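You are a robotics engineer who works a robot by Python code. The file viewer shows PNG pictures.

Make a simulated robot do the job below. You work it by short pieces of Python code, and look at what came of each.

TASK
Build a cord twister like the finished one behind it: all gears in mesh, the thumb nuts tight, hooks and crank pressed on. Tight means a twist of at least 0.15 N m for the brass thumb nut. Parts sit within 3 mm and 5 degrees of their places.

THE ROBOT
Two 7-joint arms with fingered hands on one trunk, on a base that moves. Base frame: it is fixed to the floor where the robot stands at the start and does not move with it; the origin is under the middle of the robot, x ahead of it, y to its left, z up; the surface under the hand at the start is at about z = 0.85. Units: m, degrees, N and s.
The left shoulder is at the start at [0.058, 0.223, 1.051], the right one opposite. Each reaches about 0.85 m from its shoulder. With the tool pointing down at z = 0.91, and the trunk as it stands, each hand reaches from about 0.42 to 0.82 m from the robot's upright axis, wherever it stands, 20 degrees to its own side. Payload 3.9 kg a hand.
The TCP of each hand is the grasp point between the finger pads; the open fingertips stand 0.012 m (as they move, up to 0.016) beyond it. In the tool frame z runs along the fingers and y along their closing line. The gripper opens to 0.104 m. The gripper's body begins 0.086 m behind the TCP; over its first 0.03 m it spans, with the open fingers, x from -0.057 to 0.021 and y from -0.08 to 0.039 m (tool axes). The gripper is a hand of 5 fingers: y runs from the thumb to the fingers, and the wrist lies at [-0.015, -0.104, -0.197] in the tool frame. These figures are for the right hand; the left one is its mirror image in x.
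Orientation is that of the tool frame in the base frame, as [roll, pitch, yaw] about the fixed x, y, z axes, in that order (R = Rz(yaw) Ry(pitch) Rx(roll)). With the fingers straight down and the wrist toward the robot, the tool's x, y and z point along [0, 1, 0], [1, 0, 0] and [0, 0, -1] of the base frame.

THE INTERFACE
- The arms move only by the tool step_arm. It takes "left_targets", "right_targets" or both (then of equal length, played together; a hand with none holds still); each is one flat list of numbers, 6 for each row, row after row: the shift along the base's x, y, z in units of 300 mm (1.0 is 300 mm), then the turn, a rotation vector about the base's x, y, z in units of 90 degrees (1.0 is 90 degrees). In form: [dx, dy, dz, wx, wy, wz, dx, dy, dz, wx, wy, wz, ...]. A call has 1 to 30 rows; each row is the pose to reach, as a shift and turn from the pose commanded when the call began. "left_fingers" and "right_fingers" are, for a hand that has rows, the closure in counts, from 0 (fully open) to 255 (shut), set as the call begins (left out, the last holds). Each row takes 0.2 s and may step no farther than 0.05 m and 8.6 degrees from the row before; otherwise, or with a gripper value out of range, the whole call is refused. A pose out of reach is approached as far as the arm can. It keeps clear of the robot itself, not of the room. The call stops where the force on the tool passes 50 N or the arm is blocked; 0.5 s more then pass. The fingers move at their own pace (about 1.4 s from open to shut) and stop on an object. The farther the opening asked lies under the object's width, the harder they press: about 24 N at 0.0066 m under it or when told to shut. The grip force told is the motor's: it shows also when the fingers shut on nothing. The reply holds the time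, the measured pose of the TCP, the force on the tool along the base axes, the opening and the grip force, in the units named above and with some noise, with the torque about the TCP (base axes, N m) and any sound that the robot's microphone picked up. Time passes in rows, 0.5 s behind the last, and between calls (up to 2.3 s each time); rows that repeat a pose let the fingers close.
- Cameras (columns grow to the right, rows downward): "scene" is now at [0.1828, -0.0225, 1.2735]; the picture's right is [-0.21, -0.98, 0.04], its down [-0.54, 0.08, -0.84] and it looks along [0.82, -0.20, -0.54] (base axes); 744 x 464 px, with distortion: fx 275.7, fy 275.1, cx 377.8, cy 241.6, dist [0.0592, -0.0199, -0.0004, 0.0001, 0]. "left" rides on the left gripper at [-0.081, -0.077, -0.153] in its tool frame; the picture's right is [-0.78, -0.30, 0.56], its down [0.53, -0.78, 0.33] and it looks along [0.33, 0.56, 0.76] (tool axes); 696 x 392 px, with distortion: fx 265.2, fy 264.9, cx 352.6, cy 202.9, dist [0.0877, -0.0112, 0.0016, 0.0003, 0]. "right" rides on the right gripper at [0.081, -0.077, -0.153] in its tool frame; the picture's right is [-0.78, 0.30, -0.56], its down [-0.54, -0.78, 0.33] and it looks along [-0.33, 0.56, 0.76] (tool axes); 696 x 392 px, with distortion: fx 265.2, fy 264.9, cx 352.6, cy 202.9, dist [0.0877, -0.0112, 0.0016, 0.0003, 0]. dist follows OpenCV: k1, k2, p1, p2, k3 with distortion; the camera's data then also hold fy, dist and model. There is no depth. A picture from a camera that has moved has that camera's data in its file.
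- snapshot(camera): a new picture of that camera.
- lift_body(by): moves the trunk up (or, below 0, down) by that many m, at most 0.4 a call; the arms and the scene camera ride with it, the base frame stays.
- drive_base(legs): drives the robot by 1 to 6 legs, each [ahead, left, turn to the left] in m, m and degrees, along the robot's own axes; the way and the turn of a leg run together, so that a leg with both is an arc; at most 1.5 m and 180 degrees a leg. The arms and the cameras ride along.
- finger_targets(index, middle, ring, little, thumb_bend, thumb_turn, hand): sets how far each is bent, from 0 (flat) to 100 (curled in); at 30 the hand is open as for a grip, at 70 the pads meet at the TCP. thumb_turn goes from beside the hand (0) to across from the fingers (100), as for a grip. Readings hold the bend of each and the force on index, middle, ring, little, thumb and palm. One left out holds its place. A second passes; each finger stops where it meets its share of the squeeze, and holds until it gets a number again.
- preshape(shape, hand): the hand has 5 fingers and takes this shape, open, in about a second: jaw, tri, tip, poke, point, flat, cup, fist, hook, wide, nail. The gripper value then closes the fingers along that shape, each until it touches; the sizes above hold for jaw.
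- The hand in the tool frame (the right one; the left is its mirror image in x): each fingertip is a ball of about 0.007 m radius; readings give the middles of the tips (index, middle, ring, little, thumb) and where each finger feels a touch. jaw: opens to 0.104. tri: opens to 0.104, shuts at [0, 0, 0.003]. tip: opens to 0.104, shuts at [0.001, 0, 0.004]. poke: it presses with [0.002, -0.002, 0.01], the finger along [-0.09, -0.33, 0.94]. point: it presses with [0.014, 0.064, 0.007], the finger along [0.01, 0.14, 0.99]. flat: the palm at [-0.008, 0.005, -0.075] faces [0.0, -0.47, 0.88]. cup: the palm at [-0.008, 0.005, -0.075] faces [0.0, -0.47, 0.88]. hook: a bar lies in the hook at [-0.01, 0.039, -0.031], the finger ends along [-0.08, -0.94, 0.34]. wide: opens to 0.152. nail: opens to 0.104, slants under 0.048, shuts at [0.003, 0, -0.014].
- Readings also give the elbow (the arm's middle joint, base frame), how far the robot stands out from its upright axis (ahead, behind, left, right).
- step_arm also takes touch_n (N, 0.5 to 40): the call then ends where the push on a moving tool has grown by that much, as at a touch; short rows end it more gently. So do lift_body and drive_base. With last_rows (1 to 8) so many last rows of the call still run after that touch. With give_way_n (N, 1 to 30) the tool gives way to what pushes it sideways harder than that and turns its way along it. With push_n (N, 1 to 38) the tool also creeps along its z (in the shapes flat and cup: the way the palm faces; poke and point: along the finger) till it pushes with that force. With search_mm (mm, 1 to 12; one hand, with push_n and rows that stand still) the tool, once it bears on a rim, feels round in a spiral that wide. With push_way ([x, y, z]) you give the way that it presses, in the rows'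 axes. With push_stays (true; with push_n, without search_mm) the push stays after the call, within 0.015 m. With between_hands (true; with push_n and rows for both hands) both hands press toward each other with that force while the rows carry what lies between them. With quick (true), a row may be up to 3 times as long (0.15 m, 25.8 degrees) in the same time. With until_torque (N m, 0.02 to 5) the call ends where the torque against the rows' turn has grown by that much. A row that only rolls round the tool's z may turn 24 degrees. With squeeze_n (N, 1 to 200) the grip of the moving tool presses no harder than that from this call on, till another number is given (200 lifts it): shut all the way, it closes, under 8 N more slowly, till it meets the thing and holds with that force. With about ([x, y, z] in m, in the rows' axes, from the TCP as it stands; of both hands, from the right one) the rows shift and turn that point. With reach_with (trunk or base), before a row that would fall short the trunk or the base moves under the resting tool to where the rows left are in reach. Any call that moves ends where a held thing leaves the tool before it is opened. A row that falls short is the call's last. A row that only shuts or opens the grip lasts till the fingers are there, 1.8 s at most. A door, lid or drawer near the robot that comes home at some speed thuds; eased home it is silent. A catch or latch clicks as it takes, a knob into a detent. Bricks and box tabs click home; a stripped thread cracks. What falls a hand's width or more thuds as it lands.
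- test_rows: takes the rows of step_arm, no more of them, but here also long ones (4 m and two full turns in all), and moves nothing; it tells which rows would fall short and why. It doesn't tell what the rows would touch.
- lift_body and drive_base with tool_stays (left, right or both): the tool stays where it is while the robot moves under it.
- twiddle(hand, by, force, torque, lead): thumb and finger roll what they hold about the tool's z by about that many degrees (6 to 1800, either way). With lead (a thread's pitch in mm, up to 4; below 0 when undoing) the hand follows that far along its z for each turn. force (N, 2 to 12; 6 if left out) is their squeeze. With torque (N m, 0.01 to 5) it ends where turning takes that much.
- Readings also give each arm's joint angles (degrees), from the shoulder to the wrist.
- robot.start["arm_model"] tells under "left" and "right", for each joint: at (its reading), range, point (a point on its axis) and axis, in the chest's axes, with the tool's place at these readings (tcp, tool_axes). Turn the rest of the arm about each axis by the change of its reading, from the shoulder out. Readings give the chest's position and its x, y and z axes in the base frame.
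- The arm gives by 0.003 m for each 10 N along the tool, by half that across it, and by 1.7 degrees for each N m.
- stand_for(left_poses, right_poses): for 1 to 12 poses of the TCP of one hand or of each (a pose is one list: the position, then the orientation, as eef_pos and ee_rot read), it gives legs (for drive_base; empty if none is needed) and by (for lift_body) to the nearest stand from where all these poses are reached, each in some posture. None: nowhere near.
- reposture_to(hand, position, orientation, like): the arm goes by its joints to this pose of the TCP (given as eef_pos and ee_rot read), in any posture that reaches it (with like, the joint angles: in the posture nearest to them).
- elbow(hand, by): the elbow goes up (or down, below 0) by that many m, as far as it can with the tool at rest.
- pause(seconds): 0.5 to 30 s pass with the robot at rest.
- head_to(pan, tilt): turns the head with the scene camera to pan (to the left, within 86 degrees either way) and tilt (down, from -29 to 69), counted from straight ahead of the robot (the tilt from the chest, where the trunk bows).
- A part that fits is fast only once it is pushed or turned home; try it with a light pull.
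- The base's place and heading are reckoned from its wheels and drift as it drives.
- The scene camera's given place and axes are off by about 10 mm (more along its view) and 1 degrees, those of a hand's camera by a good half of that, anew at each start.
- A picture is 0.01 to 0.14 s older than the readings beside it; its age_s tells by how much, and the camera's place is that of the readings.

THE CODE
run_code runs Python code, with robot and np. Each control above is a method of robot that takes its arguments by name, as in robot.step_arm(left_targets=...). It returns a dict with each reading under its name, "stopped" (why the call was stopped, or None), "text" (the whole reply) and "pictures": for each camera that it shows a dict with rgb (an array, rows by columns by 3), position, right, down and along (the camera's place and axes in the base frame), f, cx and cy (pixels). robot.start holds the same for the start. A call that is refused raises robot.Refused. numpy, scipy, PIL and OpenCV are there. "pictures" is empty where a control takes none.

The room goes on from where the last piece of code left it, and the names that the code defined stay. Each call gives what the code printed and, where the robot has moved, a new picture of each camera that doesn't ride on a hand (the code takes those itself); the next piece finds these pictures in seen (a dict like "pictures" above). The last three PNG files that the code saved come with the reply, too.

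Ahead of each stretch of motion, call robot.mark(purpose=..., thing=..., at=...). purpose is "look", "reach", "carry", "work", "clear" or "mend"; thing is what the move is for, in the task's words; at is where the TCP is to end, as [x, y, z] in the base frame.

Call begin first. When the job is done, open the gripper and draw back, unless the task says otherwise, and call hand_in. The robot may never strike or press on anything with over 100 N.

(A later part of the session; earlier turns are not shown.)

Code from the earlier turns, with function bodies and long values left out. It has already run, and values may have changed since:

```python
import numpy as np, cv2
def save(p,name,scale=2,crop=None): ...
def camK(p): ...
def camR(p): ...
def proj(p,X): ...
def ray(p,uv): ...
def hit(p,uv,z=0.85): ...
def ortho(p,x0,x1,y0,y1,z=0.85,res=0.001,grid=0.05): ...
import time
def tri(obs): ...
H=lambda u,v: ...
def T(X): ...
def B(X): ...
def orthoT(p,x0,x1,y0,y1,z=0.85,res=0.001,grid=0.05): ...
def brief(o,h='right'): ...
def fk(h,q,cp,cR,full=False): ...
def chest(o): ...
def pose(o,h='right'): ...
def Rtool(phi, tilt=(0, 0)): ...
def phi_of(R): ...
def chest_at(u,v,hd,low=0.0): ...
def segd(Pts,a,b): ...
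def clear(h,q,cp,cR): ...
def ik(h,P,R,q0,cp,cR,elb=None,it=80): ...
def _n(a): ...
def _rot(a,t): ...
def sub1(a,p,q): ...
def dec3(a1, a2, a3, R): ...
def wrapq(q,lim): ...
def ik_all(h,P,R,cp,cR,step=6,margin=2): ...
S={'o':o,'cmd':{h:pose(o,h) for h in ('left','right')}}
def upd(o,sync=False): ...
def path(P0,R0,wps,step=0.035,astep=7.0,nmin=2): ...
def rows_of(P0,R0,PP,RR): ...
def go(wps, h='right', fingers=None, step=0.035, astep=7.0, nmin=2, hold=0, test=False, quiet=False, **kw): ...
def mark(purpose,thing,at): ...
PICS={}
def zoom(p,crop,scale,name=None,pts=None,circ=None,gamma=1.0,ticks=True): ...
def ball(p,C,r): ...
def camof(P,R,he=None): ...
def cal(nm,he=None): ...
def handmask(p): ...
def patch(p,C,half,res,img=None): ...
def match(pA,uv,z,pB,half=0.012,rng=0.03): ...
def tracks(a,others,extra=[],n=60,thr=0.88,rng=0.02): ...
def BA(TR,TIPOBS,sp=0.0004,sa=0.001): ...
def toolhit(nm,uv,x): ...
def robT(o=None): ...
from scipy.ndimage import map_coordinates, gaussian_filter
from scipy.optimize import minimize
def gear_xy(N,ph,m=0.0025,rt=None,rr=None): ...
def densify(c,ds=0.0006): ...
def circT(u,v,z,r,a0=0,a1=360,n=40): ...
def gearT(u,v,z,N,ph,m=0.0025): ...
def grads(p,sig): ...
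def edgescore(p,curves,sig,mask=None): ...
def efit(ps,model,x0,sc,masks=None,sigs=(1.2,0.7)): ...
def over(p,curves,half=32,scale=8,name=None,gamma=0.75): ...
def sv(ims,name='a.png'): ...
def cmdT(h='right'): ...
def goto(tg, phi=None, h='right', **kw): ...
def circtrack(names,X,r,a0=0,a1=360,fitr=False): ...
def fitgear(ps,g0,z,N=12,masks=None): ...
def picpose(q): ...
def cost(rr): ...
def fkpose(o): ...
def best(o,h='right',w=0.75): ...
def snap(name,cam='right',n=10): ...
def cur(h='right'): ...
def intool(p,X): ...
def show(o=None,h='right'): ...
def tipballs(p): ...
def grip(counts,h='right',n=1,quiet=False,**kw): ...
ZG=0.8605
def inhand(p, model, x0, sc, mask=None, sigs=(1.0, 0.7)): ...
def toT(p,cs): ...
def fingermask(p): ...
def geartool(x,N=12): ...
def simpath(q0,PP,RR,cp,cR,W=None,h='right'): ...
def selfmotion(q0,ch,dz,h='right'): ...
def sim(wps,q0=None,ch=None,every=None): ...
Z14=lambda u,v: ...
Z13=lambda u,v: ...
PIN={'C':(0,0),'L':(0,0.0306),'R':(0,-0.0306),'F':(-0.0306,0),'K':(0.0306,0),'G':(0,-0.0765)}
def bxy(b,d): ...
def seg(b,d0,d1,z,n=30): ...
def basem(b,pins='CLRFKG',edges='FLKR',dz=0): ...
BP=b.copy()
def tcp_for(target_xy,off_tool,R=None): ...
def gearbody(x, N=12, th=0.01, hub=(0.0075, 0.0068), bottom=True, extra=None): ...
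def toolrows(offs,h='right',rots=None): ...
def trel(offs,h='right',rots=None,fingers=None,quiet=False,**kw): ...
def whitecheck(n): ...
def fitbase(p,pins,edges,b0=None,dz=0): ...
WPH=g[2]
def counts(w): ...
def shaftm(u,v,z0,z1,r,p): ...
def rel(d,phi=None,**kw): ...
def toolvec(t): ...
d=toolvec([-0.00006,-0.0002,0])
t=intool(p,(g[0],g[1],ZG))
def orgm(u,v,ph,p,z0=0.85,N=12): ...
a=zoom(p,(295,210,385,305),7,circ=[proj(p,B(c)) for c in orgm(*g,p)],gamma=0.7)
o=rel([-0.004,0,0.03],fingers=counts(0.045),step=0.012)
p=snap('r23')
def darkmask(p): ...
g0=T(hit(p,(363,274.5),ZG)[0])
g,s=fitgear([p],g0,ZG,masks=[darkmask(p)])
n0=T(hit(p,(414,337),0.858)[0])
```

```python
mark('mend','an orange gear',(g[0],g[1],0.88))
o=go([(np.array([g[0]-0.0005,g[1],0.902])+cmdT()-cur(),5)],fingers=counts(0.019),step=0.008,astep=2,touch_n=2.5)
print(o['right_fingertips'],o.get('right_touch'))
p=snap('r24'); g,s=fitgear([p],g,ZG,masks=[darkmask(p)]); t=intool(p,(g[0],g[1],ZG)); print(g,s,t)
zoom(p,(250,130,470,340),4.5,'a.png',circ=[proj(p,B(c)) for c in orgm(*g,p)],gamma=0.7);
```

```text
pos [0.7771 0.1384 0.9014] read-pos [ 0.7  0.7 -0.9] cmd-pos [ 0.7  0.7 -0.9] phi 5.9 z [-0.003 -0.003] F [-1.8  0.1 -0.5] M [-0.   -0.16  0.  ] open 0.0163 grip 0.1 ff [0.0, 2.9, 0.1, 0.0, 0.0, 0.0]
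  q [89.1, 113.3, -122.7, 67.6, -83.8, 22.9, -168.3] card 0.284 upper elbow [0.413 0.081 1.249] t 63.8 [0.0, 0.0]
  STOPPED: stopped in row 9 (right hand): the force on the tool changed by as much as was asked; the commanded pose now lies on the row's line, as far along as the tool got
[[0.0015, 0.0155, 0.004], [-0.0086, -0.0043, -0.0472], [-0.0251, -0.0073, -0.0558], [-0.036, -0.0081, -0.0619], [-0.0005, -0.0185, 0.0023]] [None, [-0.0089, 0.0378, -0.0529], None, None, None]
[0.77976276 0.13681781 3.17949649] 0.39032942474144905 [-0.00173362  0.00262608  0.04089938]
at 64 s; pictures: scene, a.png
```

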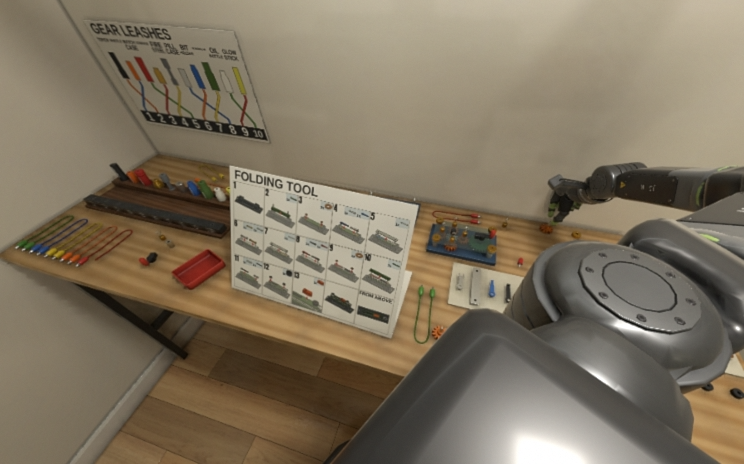

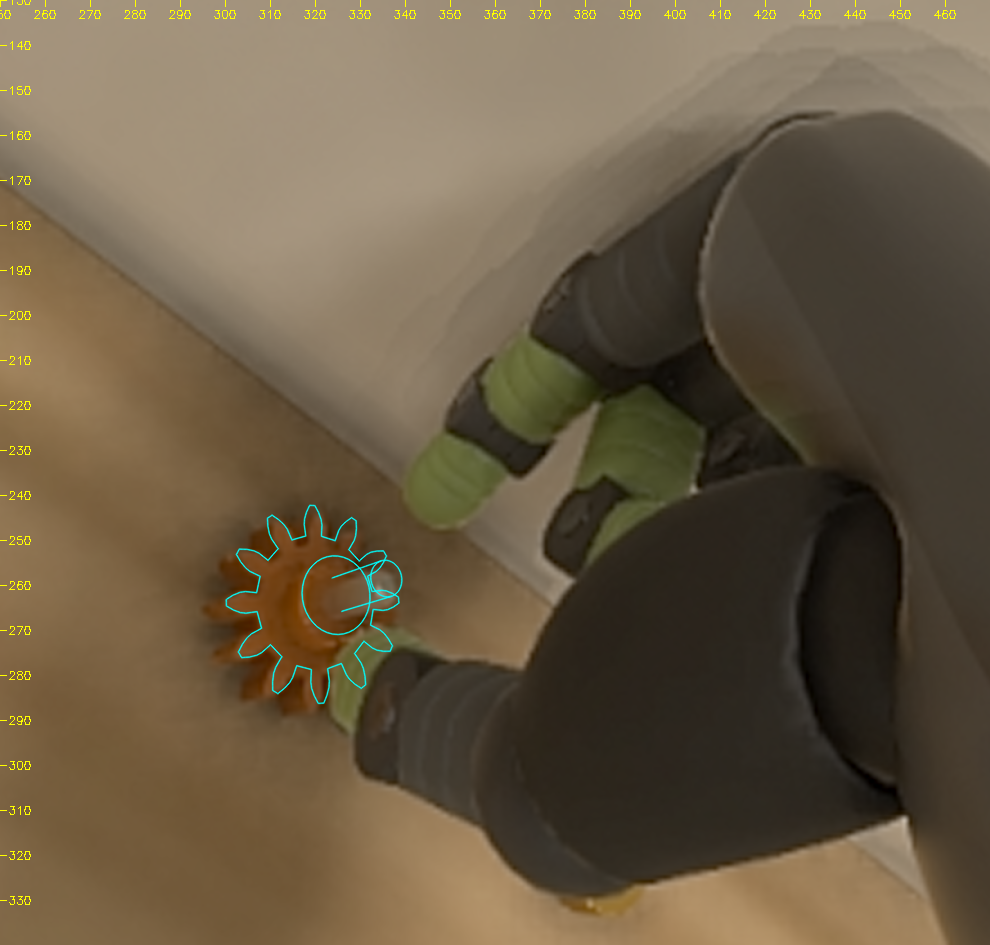

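```python
WALL=0.8155
def fitgear(ps,g0,z,N=12,masks=None,rng=0.0024,extra=None):
    masks=masks or [darkmask(p) for p in ps]; c=[]
    model=lambda x,p:[gearT(x[0],x[1],z,N,x[2])]+(extra(x,p) if extra else [])
    for ph in np.arange(6)*60/N:
        base=model([0,0,ph] if not extra else [g0[0],g0[1],ph],ps[0]); o_=np.array([g0[0],g0[1],0]) if not extra else np.zeros(3)
        for du in np.arange(-rng,rng+1e-6,0.0008):
            for dv in np.arange(-rng,rng+1e-6,0.0008):
                c.append((sum(edgescore(p,[k+o_+[du,dv,0] for k in base],0.8,m) for p,m in zip(ps,masks)),g0[0]+du,g0[1]+dv,ph))
    c.sort(reverse=True)
    return max([efit(ps,model,k[1:],[4e-4,4e-4,24/N],masks,sigs=(0.7,)) for k in c[:3]],key=lambda r:r[1])
t0=time.time(); g,s=fitgear([p],(0.7785,0.1372),ZG); t=intool(p,(g[0],g[1],ZG)); print(g,s,t,time.time()-t0)
a=zoom(p,(285,225,365,305),7,circ=[proj(p,B(c)) for c in orgm(*g,p)],gamma=0.7)
Rg=Rtool(2,(-2,0)); print(T(Rg[:,2]))
if T(Rg[:,2])[0]<0: Rg=Rtool(2,(2,0))
c=cur(); tg=np.array([g[0]+0.0002,g[1],0.8805])
sim([(tg,Rg)])
o=go([(cmdT()+[-0.0005,(tg-c)[1]*0.7,-0.003],Rg),(cmdT()+tg-c,Rg)],step=0.006,astep=2,touch_n=2.5); print(o['right_fingertips'],o.get('right_touch'))
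p=snap('r25'); g,s=fitgear([p],g,ZG); t=intool(p,(g[0],g[1],0.876)); print(g,s,t)
sv([a,zoom(p,(295,220,375,300),7,circ=[proj(p,B(c)) for c in orgm(*g,p)],gamma=0.7)])
```

```text
[ 0.77820827  0.13622585 -2.62837827] 0.4621164129277484 [-0.00216316  0.00101913  0.0409053 ] 0.46796631813049316
[ 0.03487824  0.00121797 -0.99939083]
  end [  86.  110. -128.   68.  -91.   15. -152.] elbow [0.425 0.091 1.253] worst (0.282, 'upper') err 0.000 margin j7 8 min|q6| 15 maxdq 6
pos [0.7782 0.1363 0.8812] read-pos [ 0.5  0.2 -2. ] cmd-pos [ 1.   0.7 -1.6] phi 1.9 z [0.035 0.001] F [-0.1 -0.1 -0.1] M [-0.03  0.02 -0.04] open 0.0163 grip 0.0 ff [0.1, 0.0, 0.0, 0.0, 0.0, 0.0]
  q [84.3, 110.5, -127.1, 68.2, -91.8, 14.5, -151.1] card 0.281 upper elbow [0.425 0.091 1.256] t 65.7 [0.0, 0.0]
[[0.0015, 0.0155, 0.004], [-0.0086, -0.0043, -0.0472], [-0.0251, -0.0073, -0.0558], [-0.036, -0.0081, -0.0619], [-0.0005, -0.0185, 0.0023]] None
[ 0.77924189  0.13668864 -1.45209148] 0.42835060457016627 [0.00038965 0.00091942 0.0052774 ]
at 66 s; pictures: scene, a.png
```

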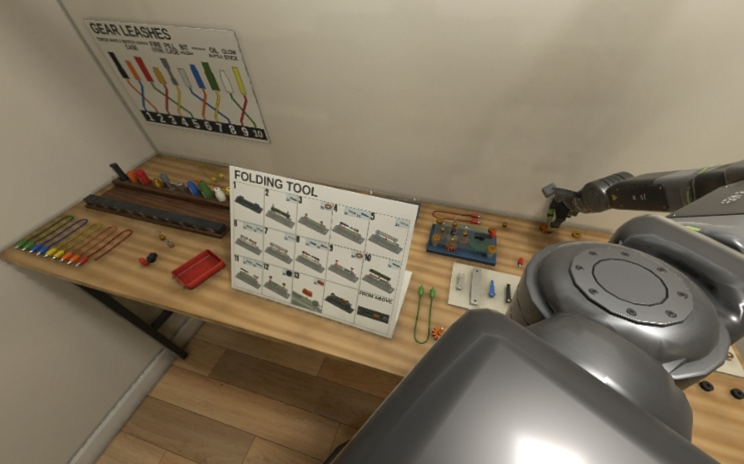

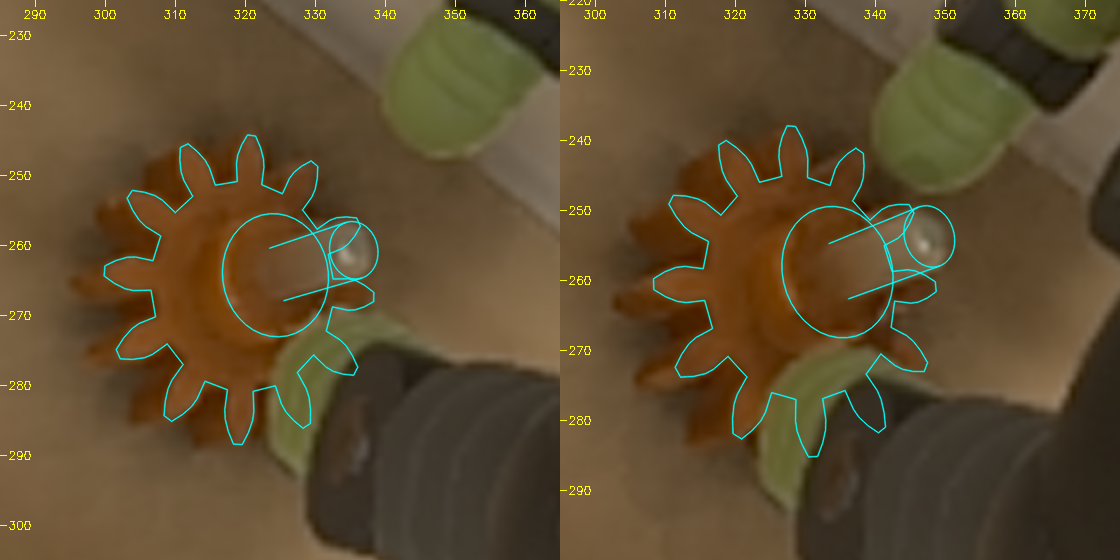

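```python
o=grip(250,squeeze_n=5); print(o['right_fingertips'],o.get('right_touch'))
p=snap('r26'); zoom(p,(295,220,385,305),8,'a.png',circ=[proj(p,B(c)) for c in orgm(*g,p)],gamma=0.7);
```

```text
pos [0.7779 0.1359 0.8812] read-pos [ 0.7  0.5 -1.8] cmd-pos [ 1.2  1.1 -1.6] phi 1.8 z [0.034 0.   ] F [-0.5 -0.4 -0.5] M [-0.02 -0.01  0.02] open 0.0045 grip 5.1 ff [4.1, 0.0, 0.1, 0.0, 4.0, 0.1]
  q [84.2, 110.5, -127.1, 68.2, -91.8, 14.5, -151.0] card 0.281 upper elbow [0.425 0.091 1.256] t 67.0 [0.0, 0.0]
[[0.0009, 0.0082, 0.0039], [-0.0092, -0.0035, -0.0531], [-0.0253, -0.0067, -0.0604], [-0.036, -0.0068, -0.067], [-0.0005, -0.0088, 0.0032]] [[0.0005, 0.0031, 0.0034], None, None, None, [0.0009, -0.0023, 0.0029]]
at 67 s; pictures: scene, a.png
```

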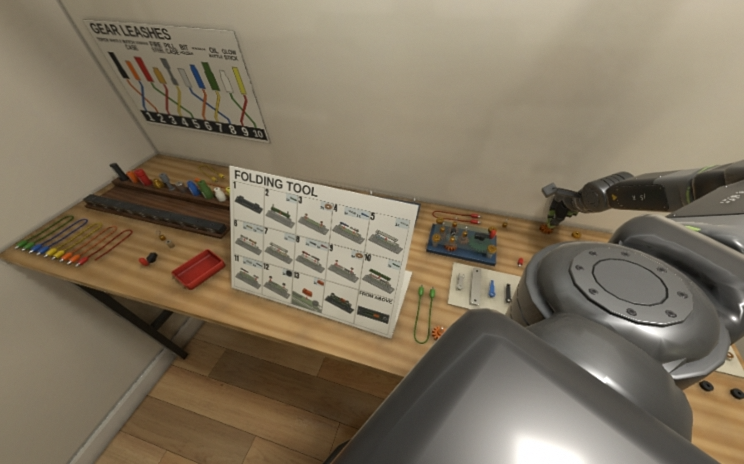

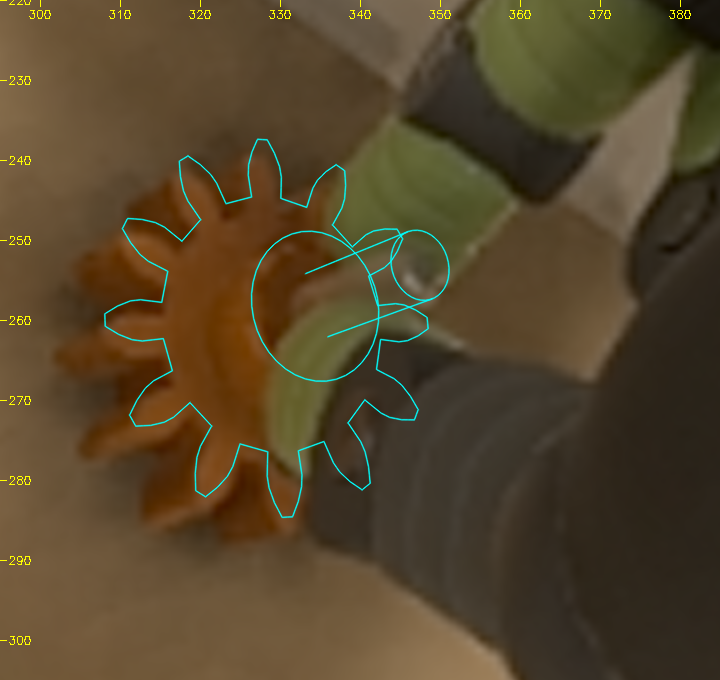

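```python
def held_gear(p,zt,x0,N=12,rng=0.0024,bottom=True):
    # gear hanging level in the world: fit centre of top face (tool x,y) and world phase
    P,R=p['pose']; X=T(P+R@np.array([x0[0],x0[1],zt])); g,s=fitgear([p],X,X[2],N,rng=rng); return intool(p,(g[0],g[1],X[2])),g[2]%(360/N),s,[gearT(g[0],g[1],X[2],N,g[2])]
zt=cur()[2]-ZG
t,ph,s,cv=held_gear(p,zt,(0.0005,-0.001)); print(t,ph,s,'phi',phi_of(p['pose'][1]))
need=(2*BP[2]-WPH+15)%30; dphi=(need-ph+15)%30-15; print('need',need,'dphi',dphi)
phiR=1.8+dphi
if phiR<-3: phiR+=30
tg=bxy(BP,PIN['R']); print(phiR,tg)
c=cur(); w=[((c[0]-0.003,c[1],0.90),S['cmd']['right'][1]),((0.755,0.17,0.95),5),((0.74,0.36,0.985),phiR*0.6),((0.734,0.55,0.965),phiR),((tg[0],tg[1],0.914),phiR)]
sim(w+[((tg[0],tg[1],0.896),phiR)])
mark('carry','an orange gear',(*tg,0.897))
o=go(w[:1],step=0.008); p=snap('r27'); t,ph,s,cv=held_gear(p,zt,t); print(t,ph,s,o.get('right_touch'))
a=over(p,cv,35,7)
if o['right_finger forces'][0]>2:
    o=go(w[1:],step=0.03); p=snap('r28'); t,ph,s,cv=held_gear(p,zt,t); print(t,ph,s,o.get('right_touch'))
    sv([a]); zoom(p,(220,130,400,350),5,'b.png',circ=[proj(p,B(c)) for c in cv+basem(BP)+[gearT(BP[0],BP[1],0.877,12,WPH)]],gamma=0.7)
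```

```text
[ 0.00076695 -0.00025008  0.02068543] 0.5322309930410674 0.37772475255787447 phi 1.8107833199326415
need 19.317228514445468 dphi -11.2150024785956
20.5849975214044 [0.73488613 0.60354347]
  end [  71.   69.  -94.   76. -130.   47. -110.] elbow [0.524 0.3   1.212] worst (0.063, 'fore') err 0.000 margin j7 20 min|q6| 16 maxdq 5
pos [0.7748 0.1365 0.9021] read-pos [ 1.3  0.9 -0.4] cmd-pos [ 0.1 -0.6 -2.1] phi 1.8 z [0.036 0.001] F [ 0.4 -0.6  0.6] M [-0.03  0.02 -0.03] open 0.0045 grip 5.2 ff [4.1, 0.0, 0.1, 0.0, 4.0, 0.1]
  q [81.2, 113.2, -120.8, 71.6, -94.8, 17.5, -149.7] card 0.285 upper elbow [0.415 0.082 1.265] t 68.3 [0.0, 0.0]
[ 0.00321238 -0.00273913  0.02056983] 22.587344902220977 0.29006115858576415 [[0.001, 0.0031, 0.0032], None, None, None, [0.0005, -0.0031, 0.003]]
pos [0.7336 0.603  0.915 ] read-pos [ 0.5  0.7 -1.1] cmd-pos [ 1.2  0.6 -1. ] phi 20.2 z [0.004 0.004] F [ 0.2  0.1 -0.5] M [ 0.02 -0.01  0.02] open 0.0048 grip 2.7 ff [2.3, 0.0, 0.1, 0.0, 2.3, 0.0]
  q [72.8, 70.5, -93.6, 79.3, -129.5, 49.8, -110.2] card 0.066 fore elbow [0.525 0.292 1.219] t 73.1 [90.0, -30.0]
[ 0.00102947 -0.00107172  0.02066261] 16.804228383954495 0.2690784936823072 [[0.0023, 0.0028, 0.0032], None, None, None, [0.0014, -0.0026, 0.0034]]
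at 73 s; pictures: scene, a.png, b.png
```

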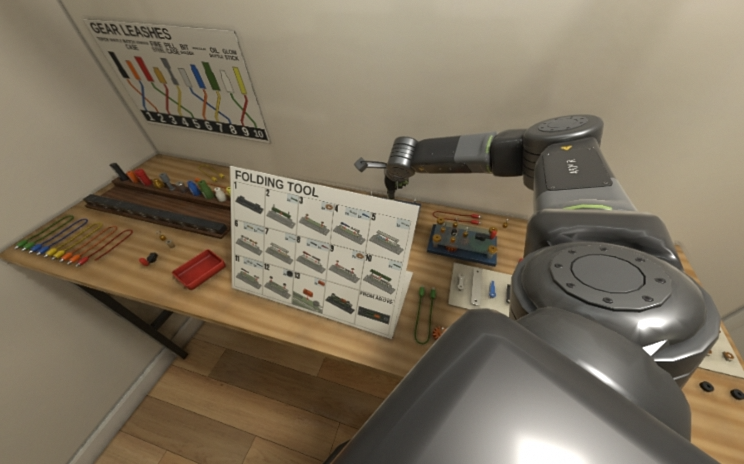

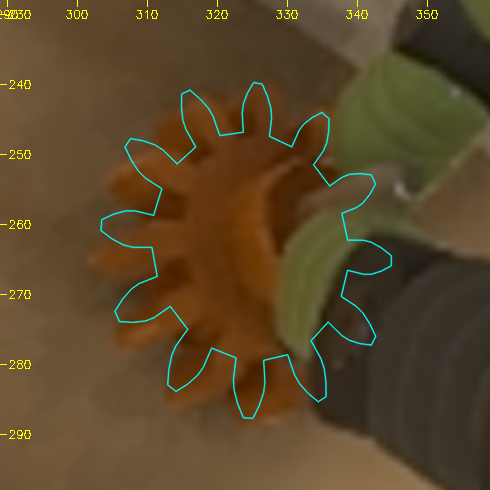

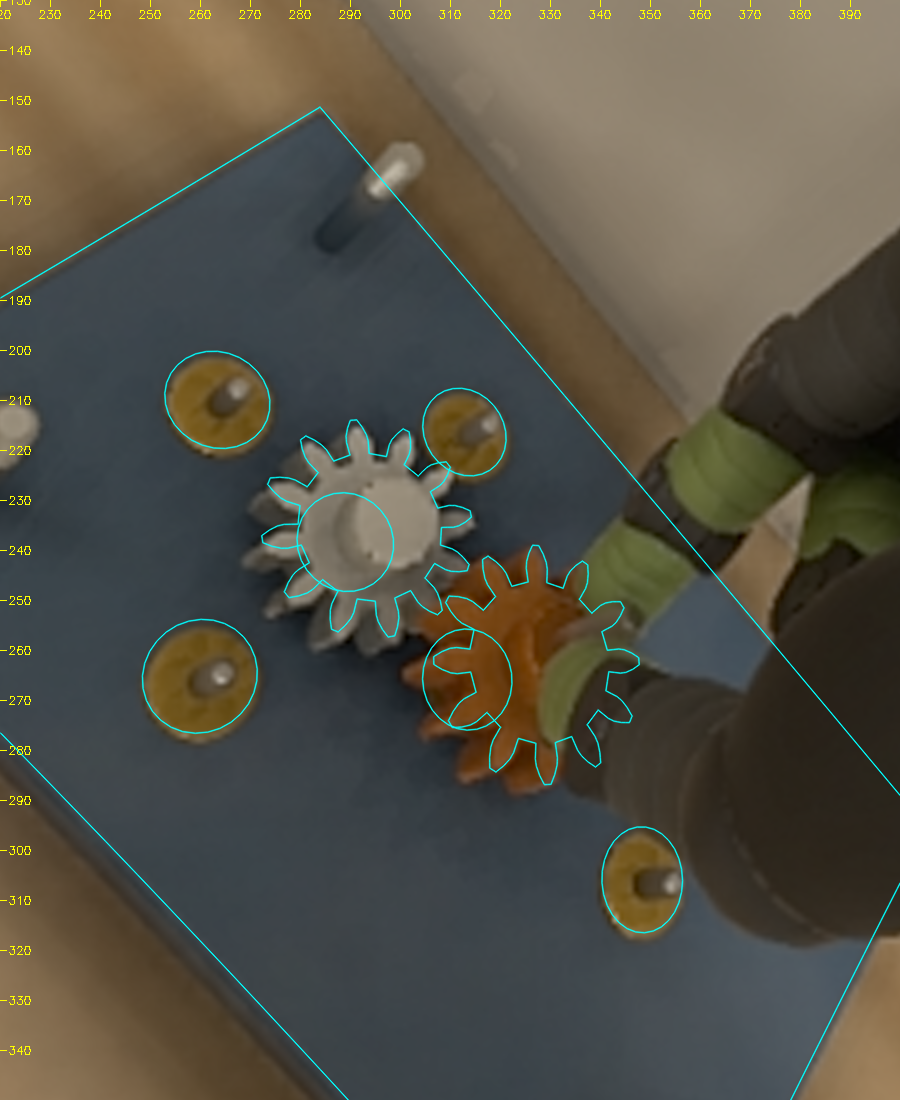

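```python
_PROF={}
def insidegear(xy,N,ph):
    if N not in _PROF:
        g=gear_xy(N,0)[:10]; r=np.hypot(g[:,0],g[:,1]); a=np.abs(np.arctan2(g[:,1],g[:,0])); _PROF[N]=(r[:5],a[:5])
    rs,as_=_PROF[N]; r=np.hypot(xy[...,0],xy[...,1]); pit=2*np.pi/N; a=np.abs((np.arctan2(xy[...,1],xy[...,0])-np.radians(ph)+pit/2)%pit-pit/2)
    return (r<rs[0]-1e-4)|((r<rs[-1]-1e-4)&(a<np.interp(r,rs,as_)-0.004))
def gear3(u,v,z,N,ph,p,th=0.010,tilt=None):
    top=gearT(0,0,0,N,ph); c=T(p['position'])-[u,v,z]; d=c[:2]/c[2]*th
    hid=insidegear(top[:,None,:2]+np.linspace(0.08,1,9)[None,:,None]*d,N,ph).any(1); idx=np.where(~hid)[0]; cs=[top]
    for part in np.split(idx,np.where(np.diff(idx)>1)[0]+1):
        if len(part)>3: cs.append(top[part]-[0,0,th])
    return [k+[u,v,z] for k in cs]
def escore(p,pts,tan,sig,mask):
    gx,gy=grads(p,sig); uv=proj(p,B(np.vstack([pts,pts+tan*2e-4]))); n=len(pts); t=uv[n:]-uv[:n]; uv=uv[:n]; L=np.linalg.norm(t,axis=1)+1e-9; nx,ny=-t[:,1]/L,t[:,0]/L
    co=[uv[:,1],uv[:,0]]; g=np.stack([map_coordinates(gx[i],co,order=1)*nx+map_coordinates(gy[i],co,order=1)*ny for i in range(3)])
    s=np.sqrt(np.sqrt((g**2).sum(0)+1e-5))
    return (s*(map_coordinates(mask,co,order=1) if mask is not None else 1)).sum()
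def pack(cs):
    t=np.vstack([np.gradient(c,axis=0) for c in cs]); return np.vstack(cs),t/(np.linalg.norm(t,axis=1,keepdims=True)+1e-12)
def darkmask(p,dil=3):
    im=p['f32']; r,g_,b_=im[...,0],im[...,1],im[...,2]
    m=((g_>0.95*r)&(b_<0.65*g_)&(r>0.8*g_))|((r<62)&(b_>0.5*r)&(b_<1.08*r))
    m=cv2.morphologyEx(m.astype(np.uint8),cv2.MORPH_OPEN,np.ones((3,3),np.uint8))
    return 1-cv2.dilate(m.astype(np.float32),np.ones((dil,dil)))
def fitgear(ps,g0,z,N=12,masks=None,rng=0.0024,phs=None):
    masks=masks or [darkmask(p) for p in ps]; c=[]; M={}
    for ph in (np.arange(8)*45/N if phs is None else phs):
        M[ph]=[pack(gear3(g0[0],g0[1],z,N,ph,p)) for p in ps]
        for du in np.arange(-rng,rng+1e-6,0.0008):
            for dv in np.arange(-rng,rng+1e-6,0.0008):
                c.append((sum(escore(p,k[0]+[du,dv,0],k[1],0.8,m)/len(k[0]) for p,m,k in zip(ps,masks,M[ph])),du,dv,ph))
    c.sort(reverse=True); out=[]; C0=np.array([g0[0],g0[1],0])
    for _,du,dv,ph in c[:4]:
        def f(x):
            Rz=_rot(np.array([0,0,1.]),np.radians(x[2]*24/N)); return -sum(escore(p,(k[0]-C0)@Rz.T+C0+[du+x[0]*4e-4,dv+x[1]*4e-4,0],k[1]@Rz.T,0.65,m)/len(k[0]) for p,m,k in zip(ps,masks,M[ph]))
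        r=minimize(f,np.zeros(3),method='Nelder-Mead',options=dict(initial_simplex=np.vstack([np.zeros(3),np.eye(3)]),xatol=0.03,fatol=1e-6))
        out.append((np.array([g0[0]+du+r.x[0]*4e-4,g0[1]+dv+r.x[1]*4e-4,(ph+r.x[2]*24/N)%(360/N)]),-r.fun/len(ps)))
    return max(out,key=lambda r:r[1])
def held_gear(p,zt,x0,N=12,rng=0.0024):
    P,R=p['pose']; X=T(P+R@np.array([x0[0],x0[1],zt])); g,s=fitgear([p],X,X[2],N,rng=rng); return intool(p,(g[0],g[1],X[2])),g[2],s,gear3(g[0],g[1],X[2],N,g[2],p)
ims=[]
for n in ('r26','r27','r28'):
    p=cal(n); t,ph,s,cv=held_gear(p,zt,(0.0008,-0.0008)); print(n,t,ph,s); ims.append(over(p,cv,30,8))
b,s=fitbase(p,'LFKG','L'); gwh,s2=fitgear([p],b,0.877); print('base',b,s,'white',gwh,s2,'pin in tool',intool(p,(*bxy(b,PIN['R']),0.876)))
sv(ims)
```

```text
r26 [ 0.0007604  -0.00036521  0.02067493] 0.125756877451469 0.4297020591881809
r27 [ 0.00032264 -0.00107001  0.02065031] 28.187722599386934 0.347233900129992
r28 [ 0.00106919 -0.00108882  0.02065942] 17.26592517806833 0.38538174976921347
base [0.73405763 0.63328345 0.47914638] 0.5760544874926258 white [ 0.73454658  0.63262362 27.30520409] 0.35568066250746444 pin in tool [-0.00060228  0.0003435   0.03904603]
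at 73 s; pictures: a.png
```

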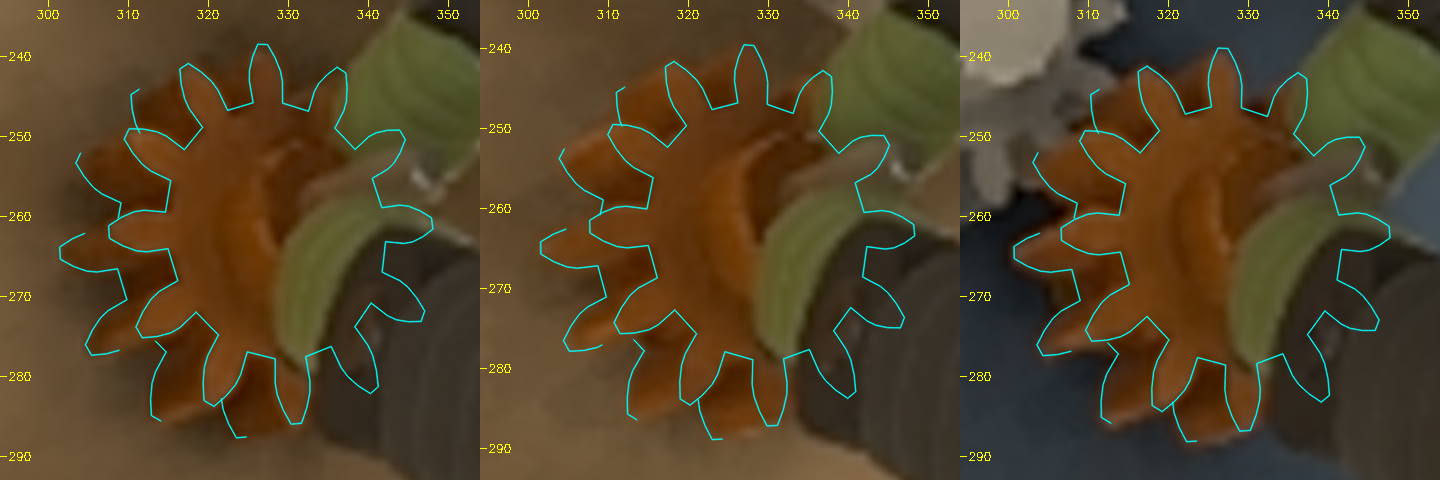

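```python
DZ=0.001
def align(p,pinname,zt,x0,N=12,pins='LFKG',edges='L',nb=None):
    b,s=fitbase(p,pins,edges,dz=DZ); t,ph,s2,cv=held_gear(p,zt,x0,N); P,R=p['pose']; G=T(P+R@t); pin=bxy(b,PIN[pinname]); d=pin-G[:2]
    print('base',b.round(4),round(s,2),'held',t.round(4),'phase %.1f'%ph,round(s2,2),'gear bottom z %.4f'%(G[2]-0.01),'MOVE mm',(d*1e3).round(2))
    cs=cv+basem(b,pins,edges,DZ)
    if nb:
        gw_,s3=fitgear([p],bxy(b,PIN[nb]),0.878,rng=0.0008); cs+=[gearT(gw_[0],gw_[1],0.878,12,gw_[2])]; print('  neighbour',gw_.round(4),round(s3,2))
    return d,t,ph,b,cs
Rn=Rtool(20.6+1.5,(2.5,0)); 
if Rn[:,2]@Rn[:,1]*0+T(Rn[:,2])[0]<0: Rn=Rtool(22.1,(-2.5,0))
d,t,ph,b,cs=align(p,'R',zt,(0.001,-0.001))
shift=T(Rn@t-p['pose'][1]@t)
o=rel([d[0]-shift[0],d[1]-shift[1],-0.003],Rn,fingers=255,squeeze_n=5,nmin=3); print(o.get('right_touch'))
p=snap('r29'); d,t,ph,b,cs=align(p,'R',zt,t,nb='C')
zoom(p,(240,190,380,330),6,'a.png',circ=[proj(p,B(c)) for c in cs],gamma=0.7);
```

```text
base [0.7336 0.6333 0.4268] 0.57 held [ 0.0011 -0.0011  0.0207] phase 17.3 0.39 gear bottom z 0.8844 MOVE mm [ 1.53 -1.01]
pos [0.7352 0.6007 0.9128] read-pos [-0.1  1.6 -1.9] cmd-pos [ 0.5  1.6 -1.8] phi 22.0 z [0.04  0.015] F [ 0.2 -0.2  0.2] M [-0.01 -0.02 -0.03] open 0.0048 grip 3.1 ff [2.3, 0.0, 0.0, 0.0, 2.3, 0.0]
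  q [71.9, 71.5, -93.9, 80.7, -133.0, 47.6, -108.7] card 0.065 fore elbow [0.525 0.286 1.219] t 74.1 [100.0, -30.0]
[[0.0021, 0.0032, 0.0031], None, None, None, [0.0018, -0.0024, 0.0032]]
base [0.7347 0.6328 0.3574] 0.57 held [ 0.0011 -0.0012  0.0207] phase 18.3 0.41 gear bottom z 0.8821 MOVE mm [0.37 0.64]
  neighbour [ 0.7348  0.6328 25.6353] 0.35
at 74 s; pictures: scene, a.png
```

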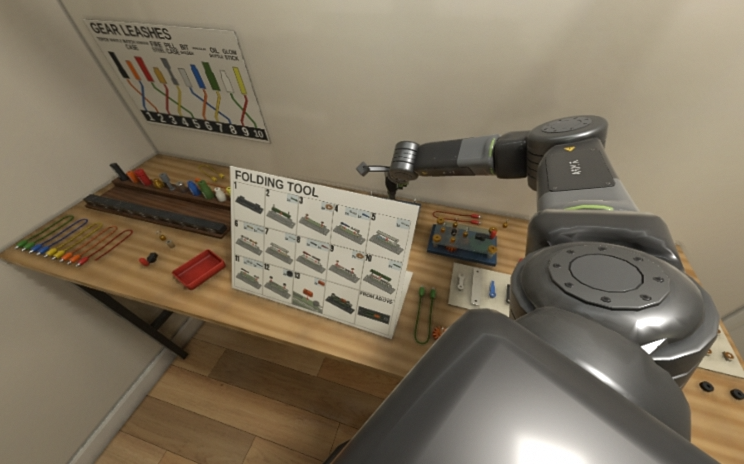

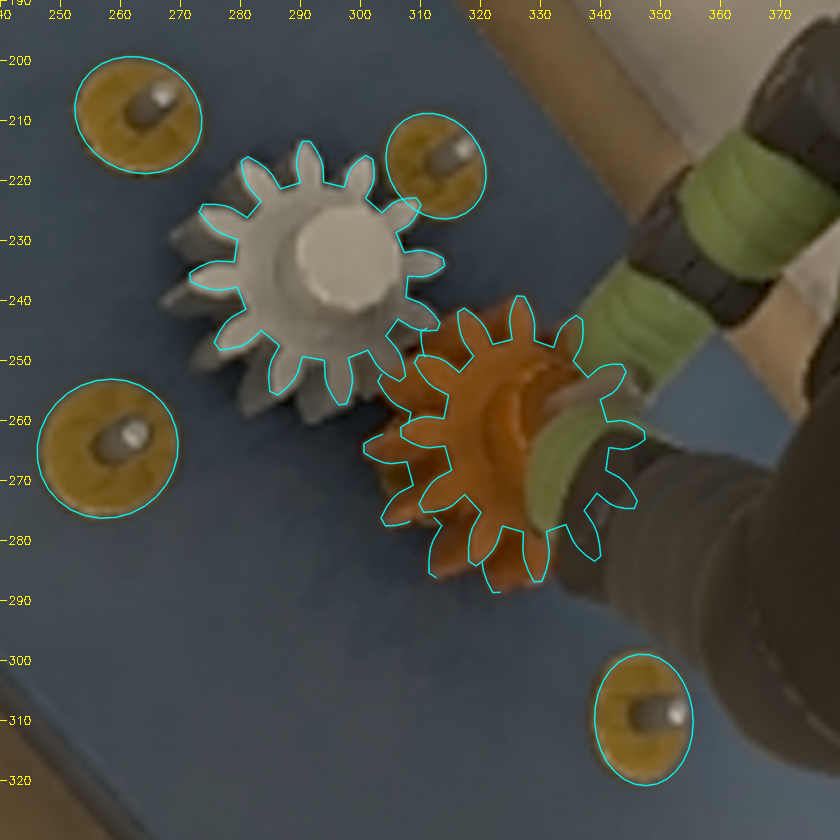

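```python
def wrows(offs,h='right',yaws=None):
    yaws=yaws if yaws is not None else [0]*len(offs)
    return [float(x) for d,a in zip(offs,yaws) for x in np.r_[B(d)/0.3,0,0,a/90]]
def wrel(offs,h='right',yaws=None,fingers=None,quiet=False,**kw):
    a={h+'_targets':wrows(offs,h,yaws)}
    if fingers is not None: a[h+'_fingers']=int(fingers)
    P,R=S['cmd'][h]; o=robot.step_arm(**a,**kw); S['cmd'][h]=(P+B(offs[-1]),_rot(np.array([0,0,1.]),np.radians(yaws[-1] if yaws is not None else 0))@R)
    upd(o)
    if o.get('stopped') or any(k in kw for k in('push_n','give_way_n')): S['cmd'][h]=best(o,h,0.5)
    if not quiet: show(o,h)
    return o
mark('carry','an orange gear',(0.7355,0.6013,0.898))
dz=np.cumsum([0.0012,0.0012,0.001,0.001,0.001,0.001,0.001,0.0015,0.002,0.002,0.002])
o=wrel([(d[0],d[1],-z) for z in dz],yaws=[1.0]*len(dz),touch_n=1.8); print(o.get('right_touch'))
p=snap('r30'); d,t,ph,b,cs=align(p,'R',zt,t,nb='C')
zoom(p,(240,190,380,330),6,'a.png',circ=[proj(p,B(c)) for c in cs],gamma=0.7);
```

```text
pos [0.7356 0.6033 0.8994] read-pos [ 1.1  1.2 -0.8] cmd-pos [ 0.4 -0.4 -3.3] phi 22.8 z [0.043 0.022] F [-0.3 -0.3  0.3] M [ 0.02  0.05 -0.01] open 0.0048 grip 3.4 ff [2.3, 0.1, 0.1, 0.1, 2.3, 0.0]
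  q [70.3, 70.5, -94.2, 79.2, -134.0, 45.1, -107.9] card 0.063 fore elbow [0.525 0.291 1.214] t 76.6 [100.0, -20.0]
[[0.0024, 0.0029, 0.0039], None, None, None, [0.0015, -0.0029, 0.0031]]
base [0.7334 0.6336 0.4619] 0.54 held [ 0.0007 -0.0016  0.0206] phase 20.8 0.42 gear bottom z 0.8687 MOVE mm [-1.05 -0.82]
  neighbour [ 0.7337  0.6338 26.4603] 0.4
at 77 s; pictures: scene, a.png
```

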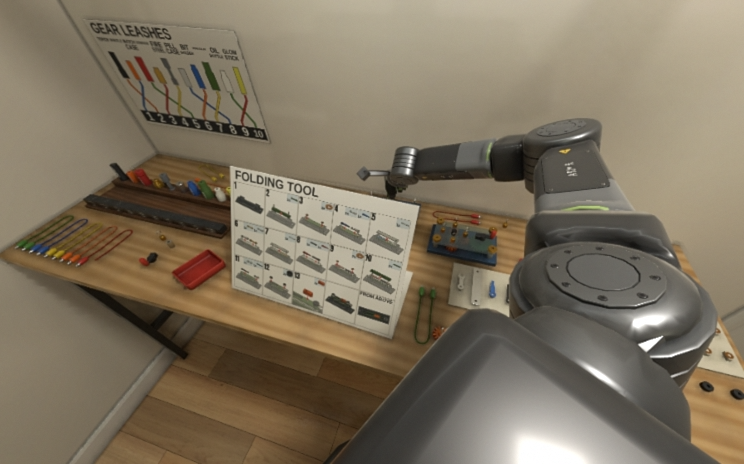

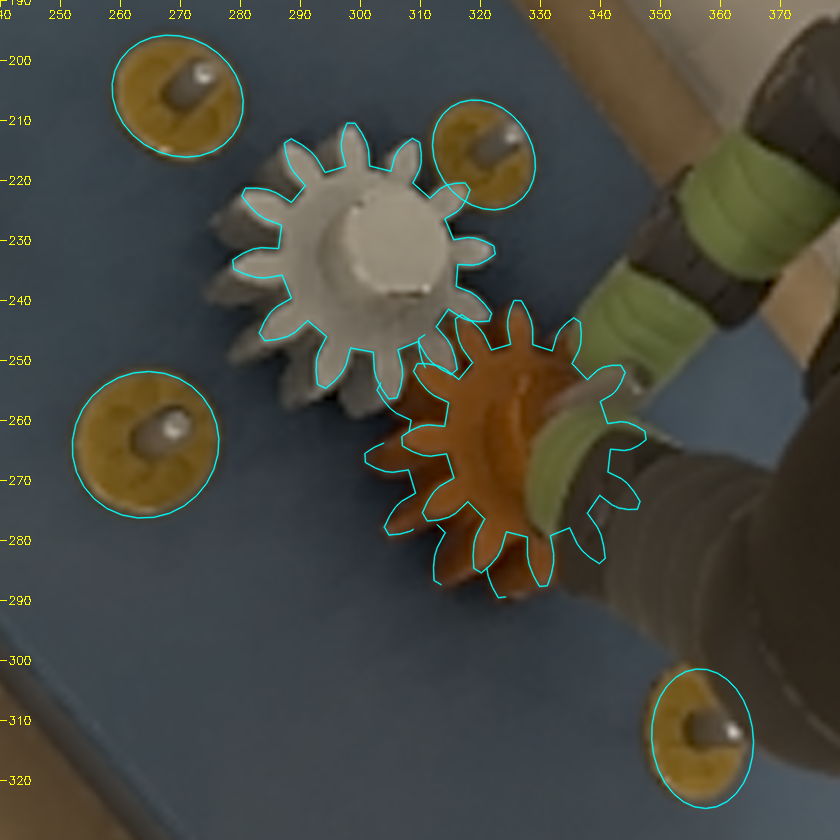

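```python
mark('clear','an orange gear',(0.735,0.60,0.93))
o=grip(counts(0.02),quiet=True)
o=rel([0,0,0.028],Rtool(22),step=0.012)
p=snap('r31'); b,s=fitbase(p,'LFKG','L',dz=DZ); gR,s2=fitgear([p],bxy(b,PIN['R']),0.878); gC,s3=fitgear([p],b,0.878); print(b,gR,gR[:2]-bxy(b,PIN['R']),gC)
a=zoom(p,(250,200,370,320),5,circ=[proj(p,B(c)) for c in basem(b,'LFKG','',DZ)+gear3(gR[0],gR[1],0.878,12,gR[2],p)+[gearT(gC[0],gC[1],0.878,12,gC[2])]],gamma=0.7)
q=cal('r5'); gg,s=fitgear([q],T(hit(q,(392,353),ZG)[0]),ZG,24,rng=0.004); print('green',gg,s)
sv([a,over(q,orgm(*gg,q,N=24),43,7)[:600]])
for ph in (0,15,30): print(ph); sim([((0.728,0.56,0.968),20),((0.70,0.38,0.975),ph),((0.665,0.12,0.95),ph),((gg[0],gg[1],0.88),ph)])
```

```text
pos [0.7345 0.6035 0.9269] read-pos [-0.2  1.2 -1.7] cmd-pos [ 1.5 -0.6 -2.8] phi 21.9 z [-0.003  0.003] F [0.1 0.8 0. ] M [-0.02 -0.03  0.02] open 0.0193 grip 0.0 ff [0.0, 0.0, 0.0, 0.1, 0.0, 0.0]
  q [73.7, 71.3, -92.6, 79.6, -127.3, 50.1, -114.2] card 0.072 fore elbow [0.525 0.288 1.223] t 79.6 [90.0, -30.0]
[0.7329212  0.63394794 0.39890567] [ 0.73278906  0.60361222 18.83843666] [-0.00034519  0.00026353] [ 0.7331896   0.63399125 26.33653422]
green [0.65687371 0.05855543 6.88915767] 0.22245749239620116
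0
  end [  72.  127. -128.   86. -114.    4. -130.] elbow [0.352 0.044 1.305] worst (0.075, 'fore') err 0.000 margin j2 15 min|q6| 4 maxdq 4
15
  end [  72.  132. -121.   91.  -88.   13. -170.] elbow [0.326 0.034 1.312] worst (0.075, 'fore') err 0.034 margin j7 2 min|q6| 13 maxdq 9
30
  end [  60.  128. -110.   95.  -88.   17. -172.] elbow [0.359 0.058 1.347] worst (0.075, 'fore') err 0.078 margin j7 -0 min|q6| 16 maxdq 10
at 80 s; pictures: scene, a.png
```

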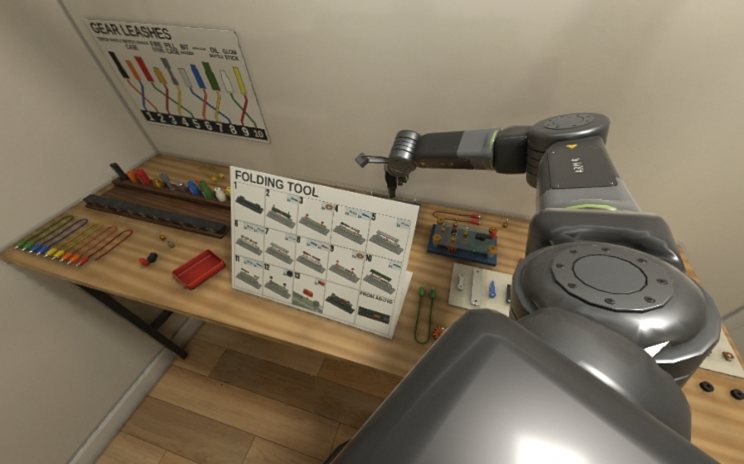

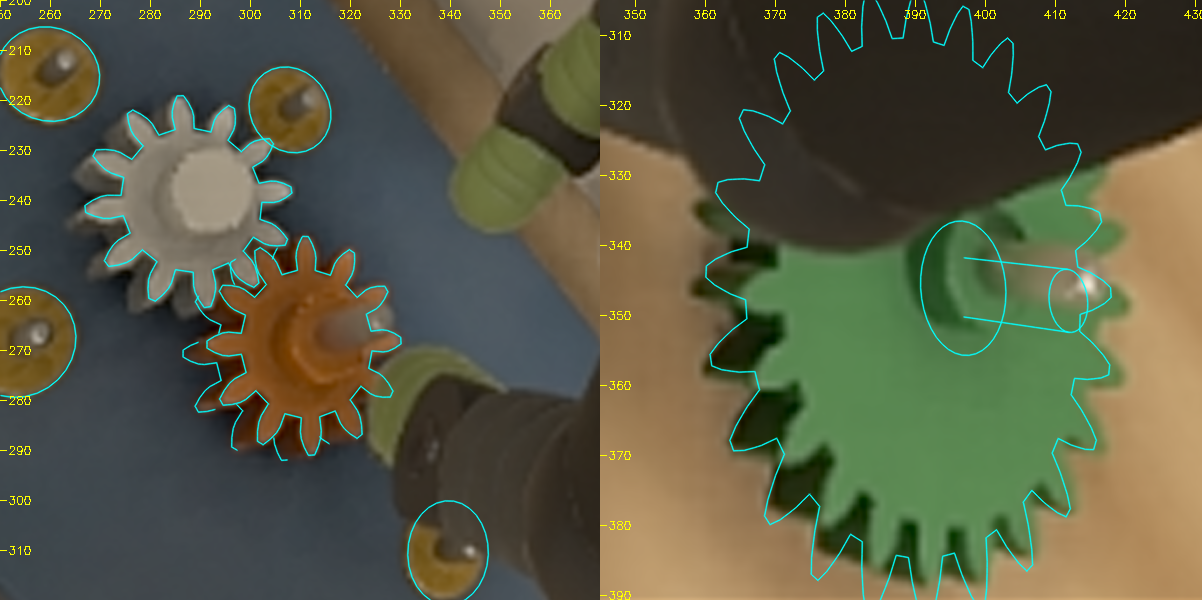

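```python
gg=np.array([0.661,0.056,0])
for ph in (-8,-15,-25,-35): print(ph); q=sim([((0.728,0.56,0.968),20),((0.70,0.38,0.975),10),((0.667,0.12,0.95),ph),((gg[0],gg[1],0.88),ph)])
```

```text
-8
  end [  80.  130. -126.   87. -125.   16. -119.] elbow [0.334 0.033 1.283] worst (0.075, 'fore') err 0.000 margin j2 14 min|q6| 16 maxdq 4
-15
  end [  82.  131. -126.   89. -132.   23. -109.] elbow [0.33  0.031 1.275] worst (0.075, 'fore') err 0.000 margin j2 14 min|q6| 23 maxdq 4
-25
  end [  83.  130. -125.   91. -137.   32.  -96.] elbow [0.334 0.033 1.272] worst (0.075, 'fore') err 0.000 margin j2 15 min|q6| 32 maxdq 4
-35
  end [  82.  128. -124.   92. -138.   39.  -85.] elbow [0.345 0.038 1.273] worst (0.075, 'fore') err 0.000 margin j2 17 min|q6| 39 maxdq 4
at 80 s; pictures: none, as the robot has not moved
```

```python
mark('reach','the green gear',(0.661,0.056,0.881))
o=go([((0.728,0.56,0.968),20),((0.70,0.38,0.975),10),((0.667,0.12,0.95),-10),((0.661,0.057,0.902),-12)])
def darkmask(p,dil=3):
    im=p['f32']; r,g_,b_=im[...,0],im[...,1],im[...,2]
    m=((g_>0.95*r)&(b_<0.65*g_)&(r>0.8*g_))|((r<62)&(b_>0.5*r)&(b_<1.08*r)&(g_<1.15*r))
    m=cv2.morphologyEx(m.astype(np.uint8),cv2.MORPH_OPEN,np.ones((3,3),np.uint8))
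    return 1-cv2.dilate(m.astype(np.float32),np.ones((dil,dil)))
p=snap('r32'); g,s=fitgear([p],gg,ZG,24,rng=0.004); t=intool(p,(g[0],g[1],0.876)); print(g,s,t)
zoom(p,(260,205,380,330),7,'a.png',circ=[proj(p,B(c)) for c in orgm(*g,p,N=24)],gamma=0.7);
```

```text
pos [0.6613 0.0559 0.904 ] read-pos [-1.3  1.2  1. ] cmd-pos [-0.3  1.1 -2. ] phi -12.2 z [0.003 0.002] F [-0.7  0.1  0. ] M [ 0.01 -0.01  0.04] open 0.0193 grip 0.1 ff [0.1, 0.1, 0.1, 0.0, 0.1, 0.0]
  q [77.4, 132.7, -120.4, 91.4, -124.5, 22.0, -116.7] card 0.287 upper elbow [0.322 0.026 1.29 ] t 84.3 [140.0, -10.0]
[0.66150447 0.05511764 0.13231074] 0.504911774855535 [-0.00080179  0.00024715  0.02797529]
at 84 s; pictures: scene, a.png
```

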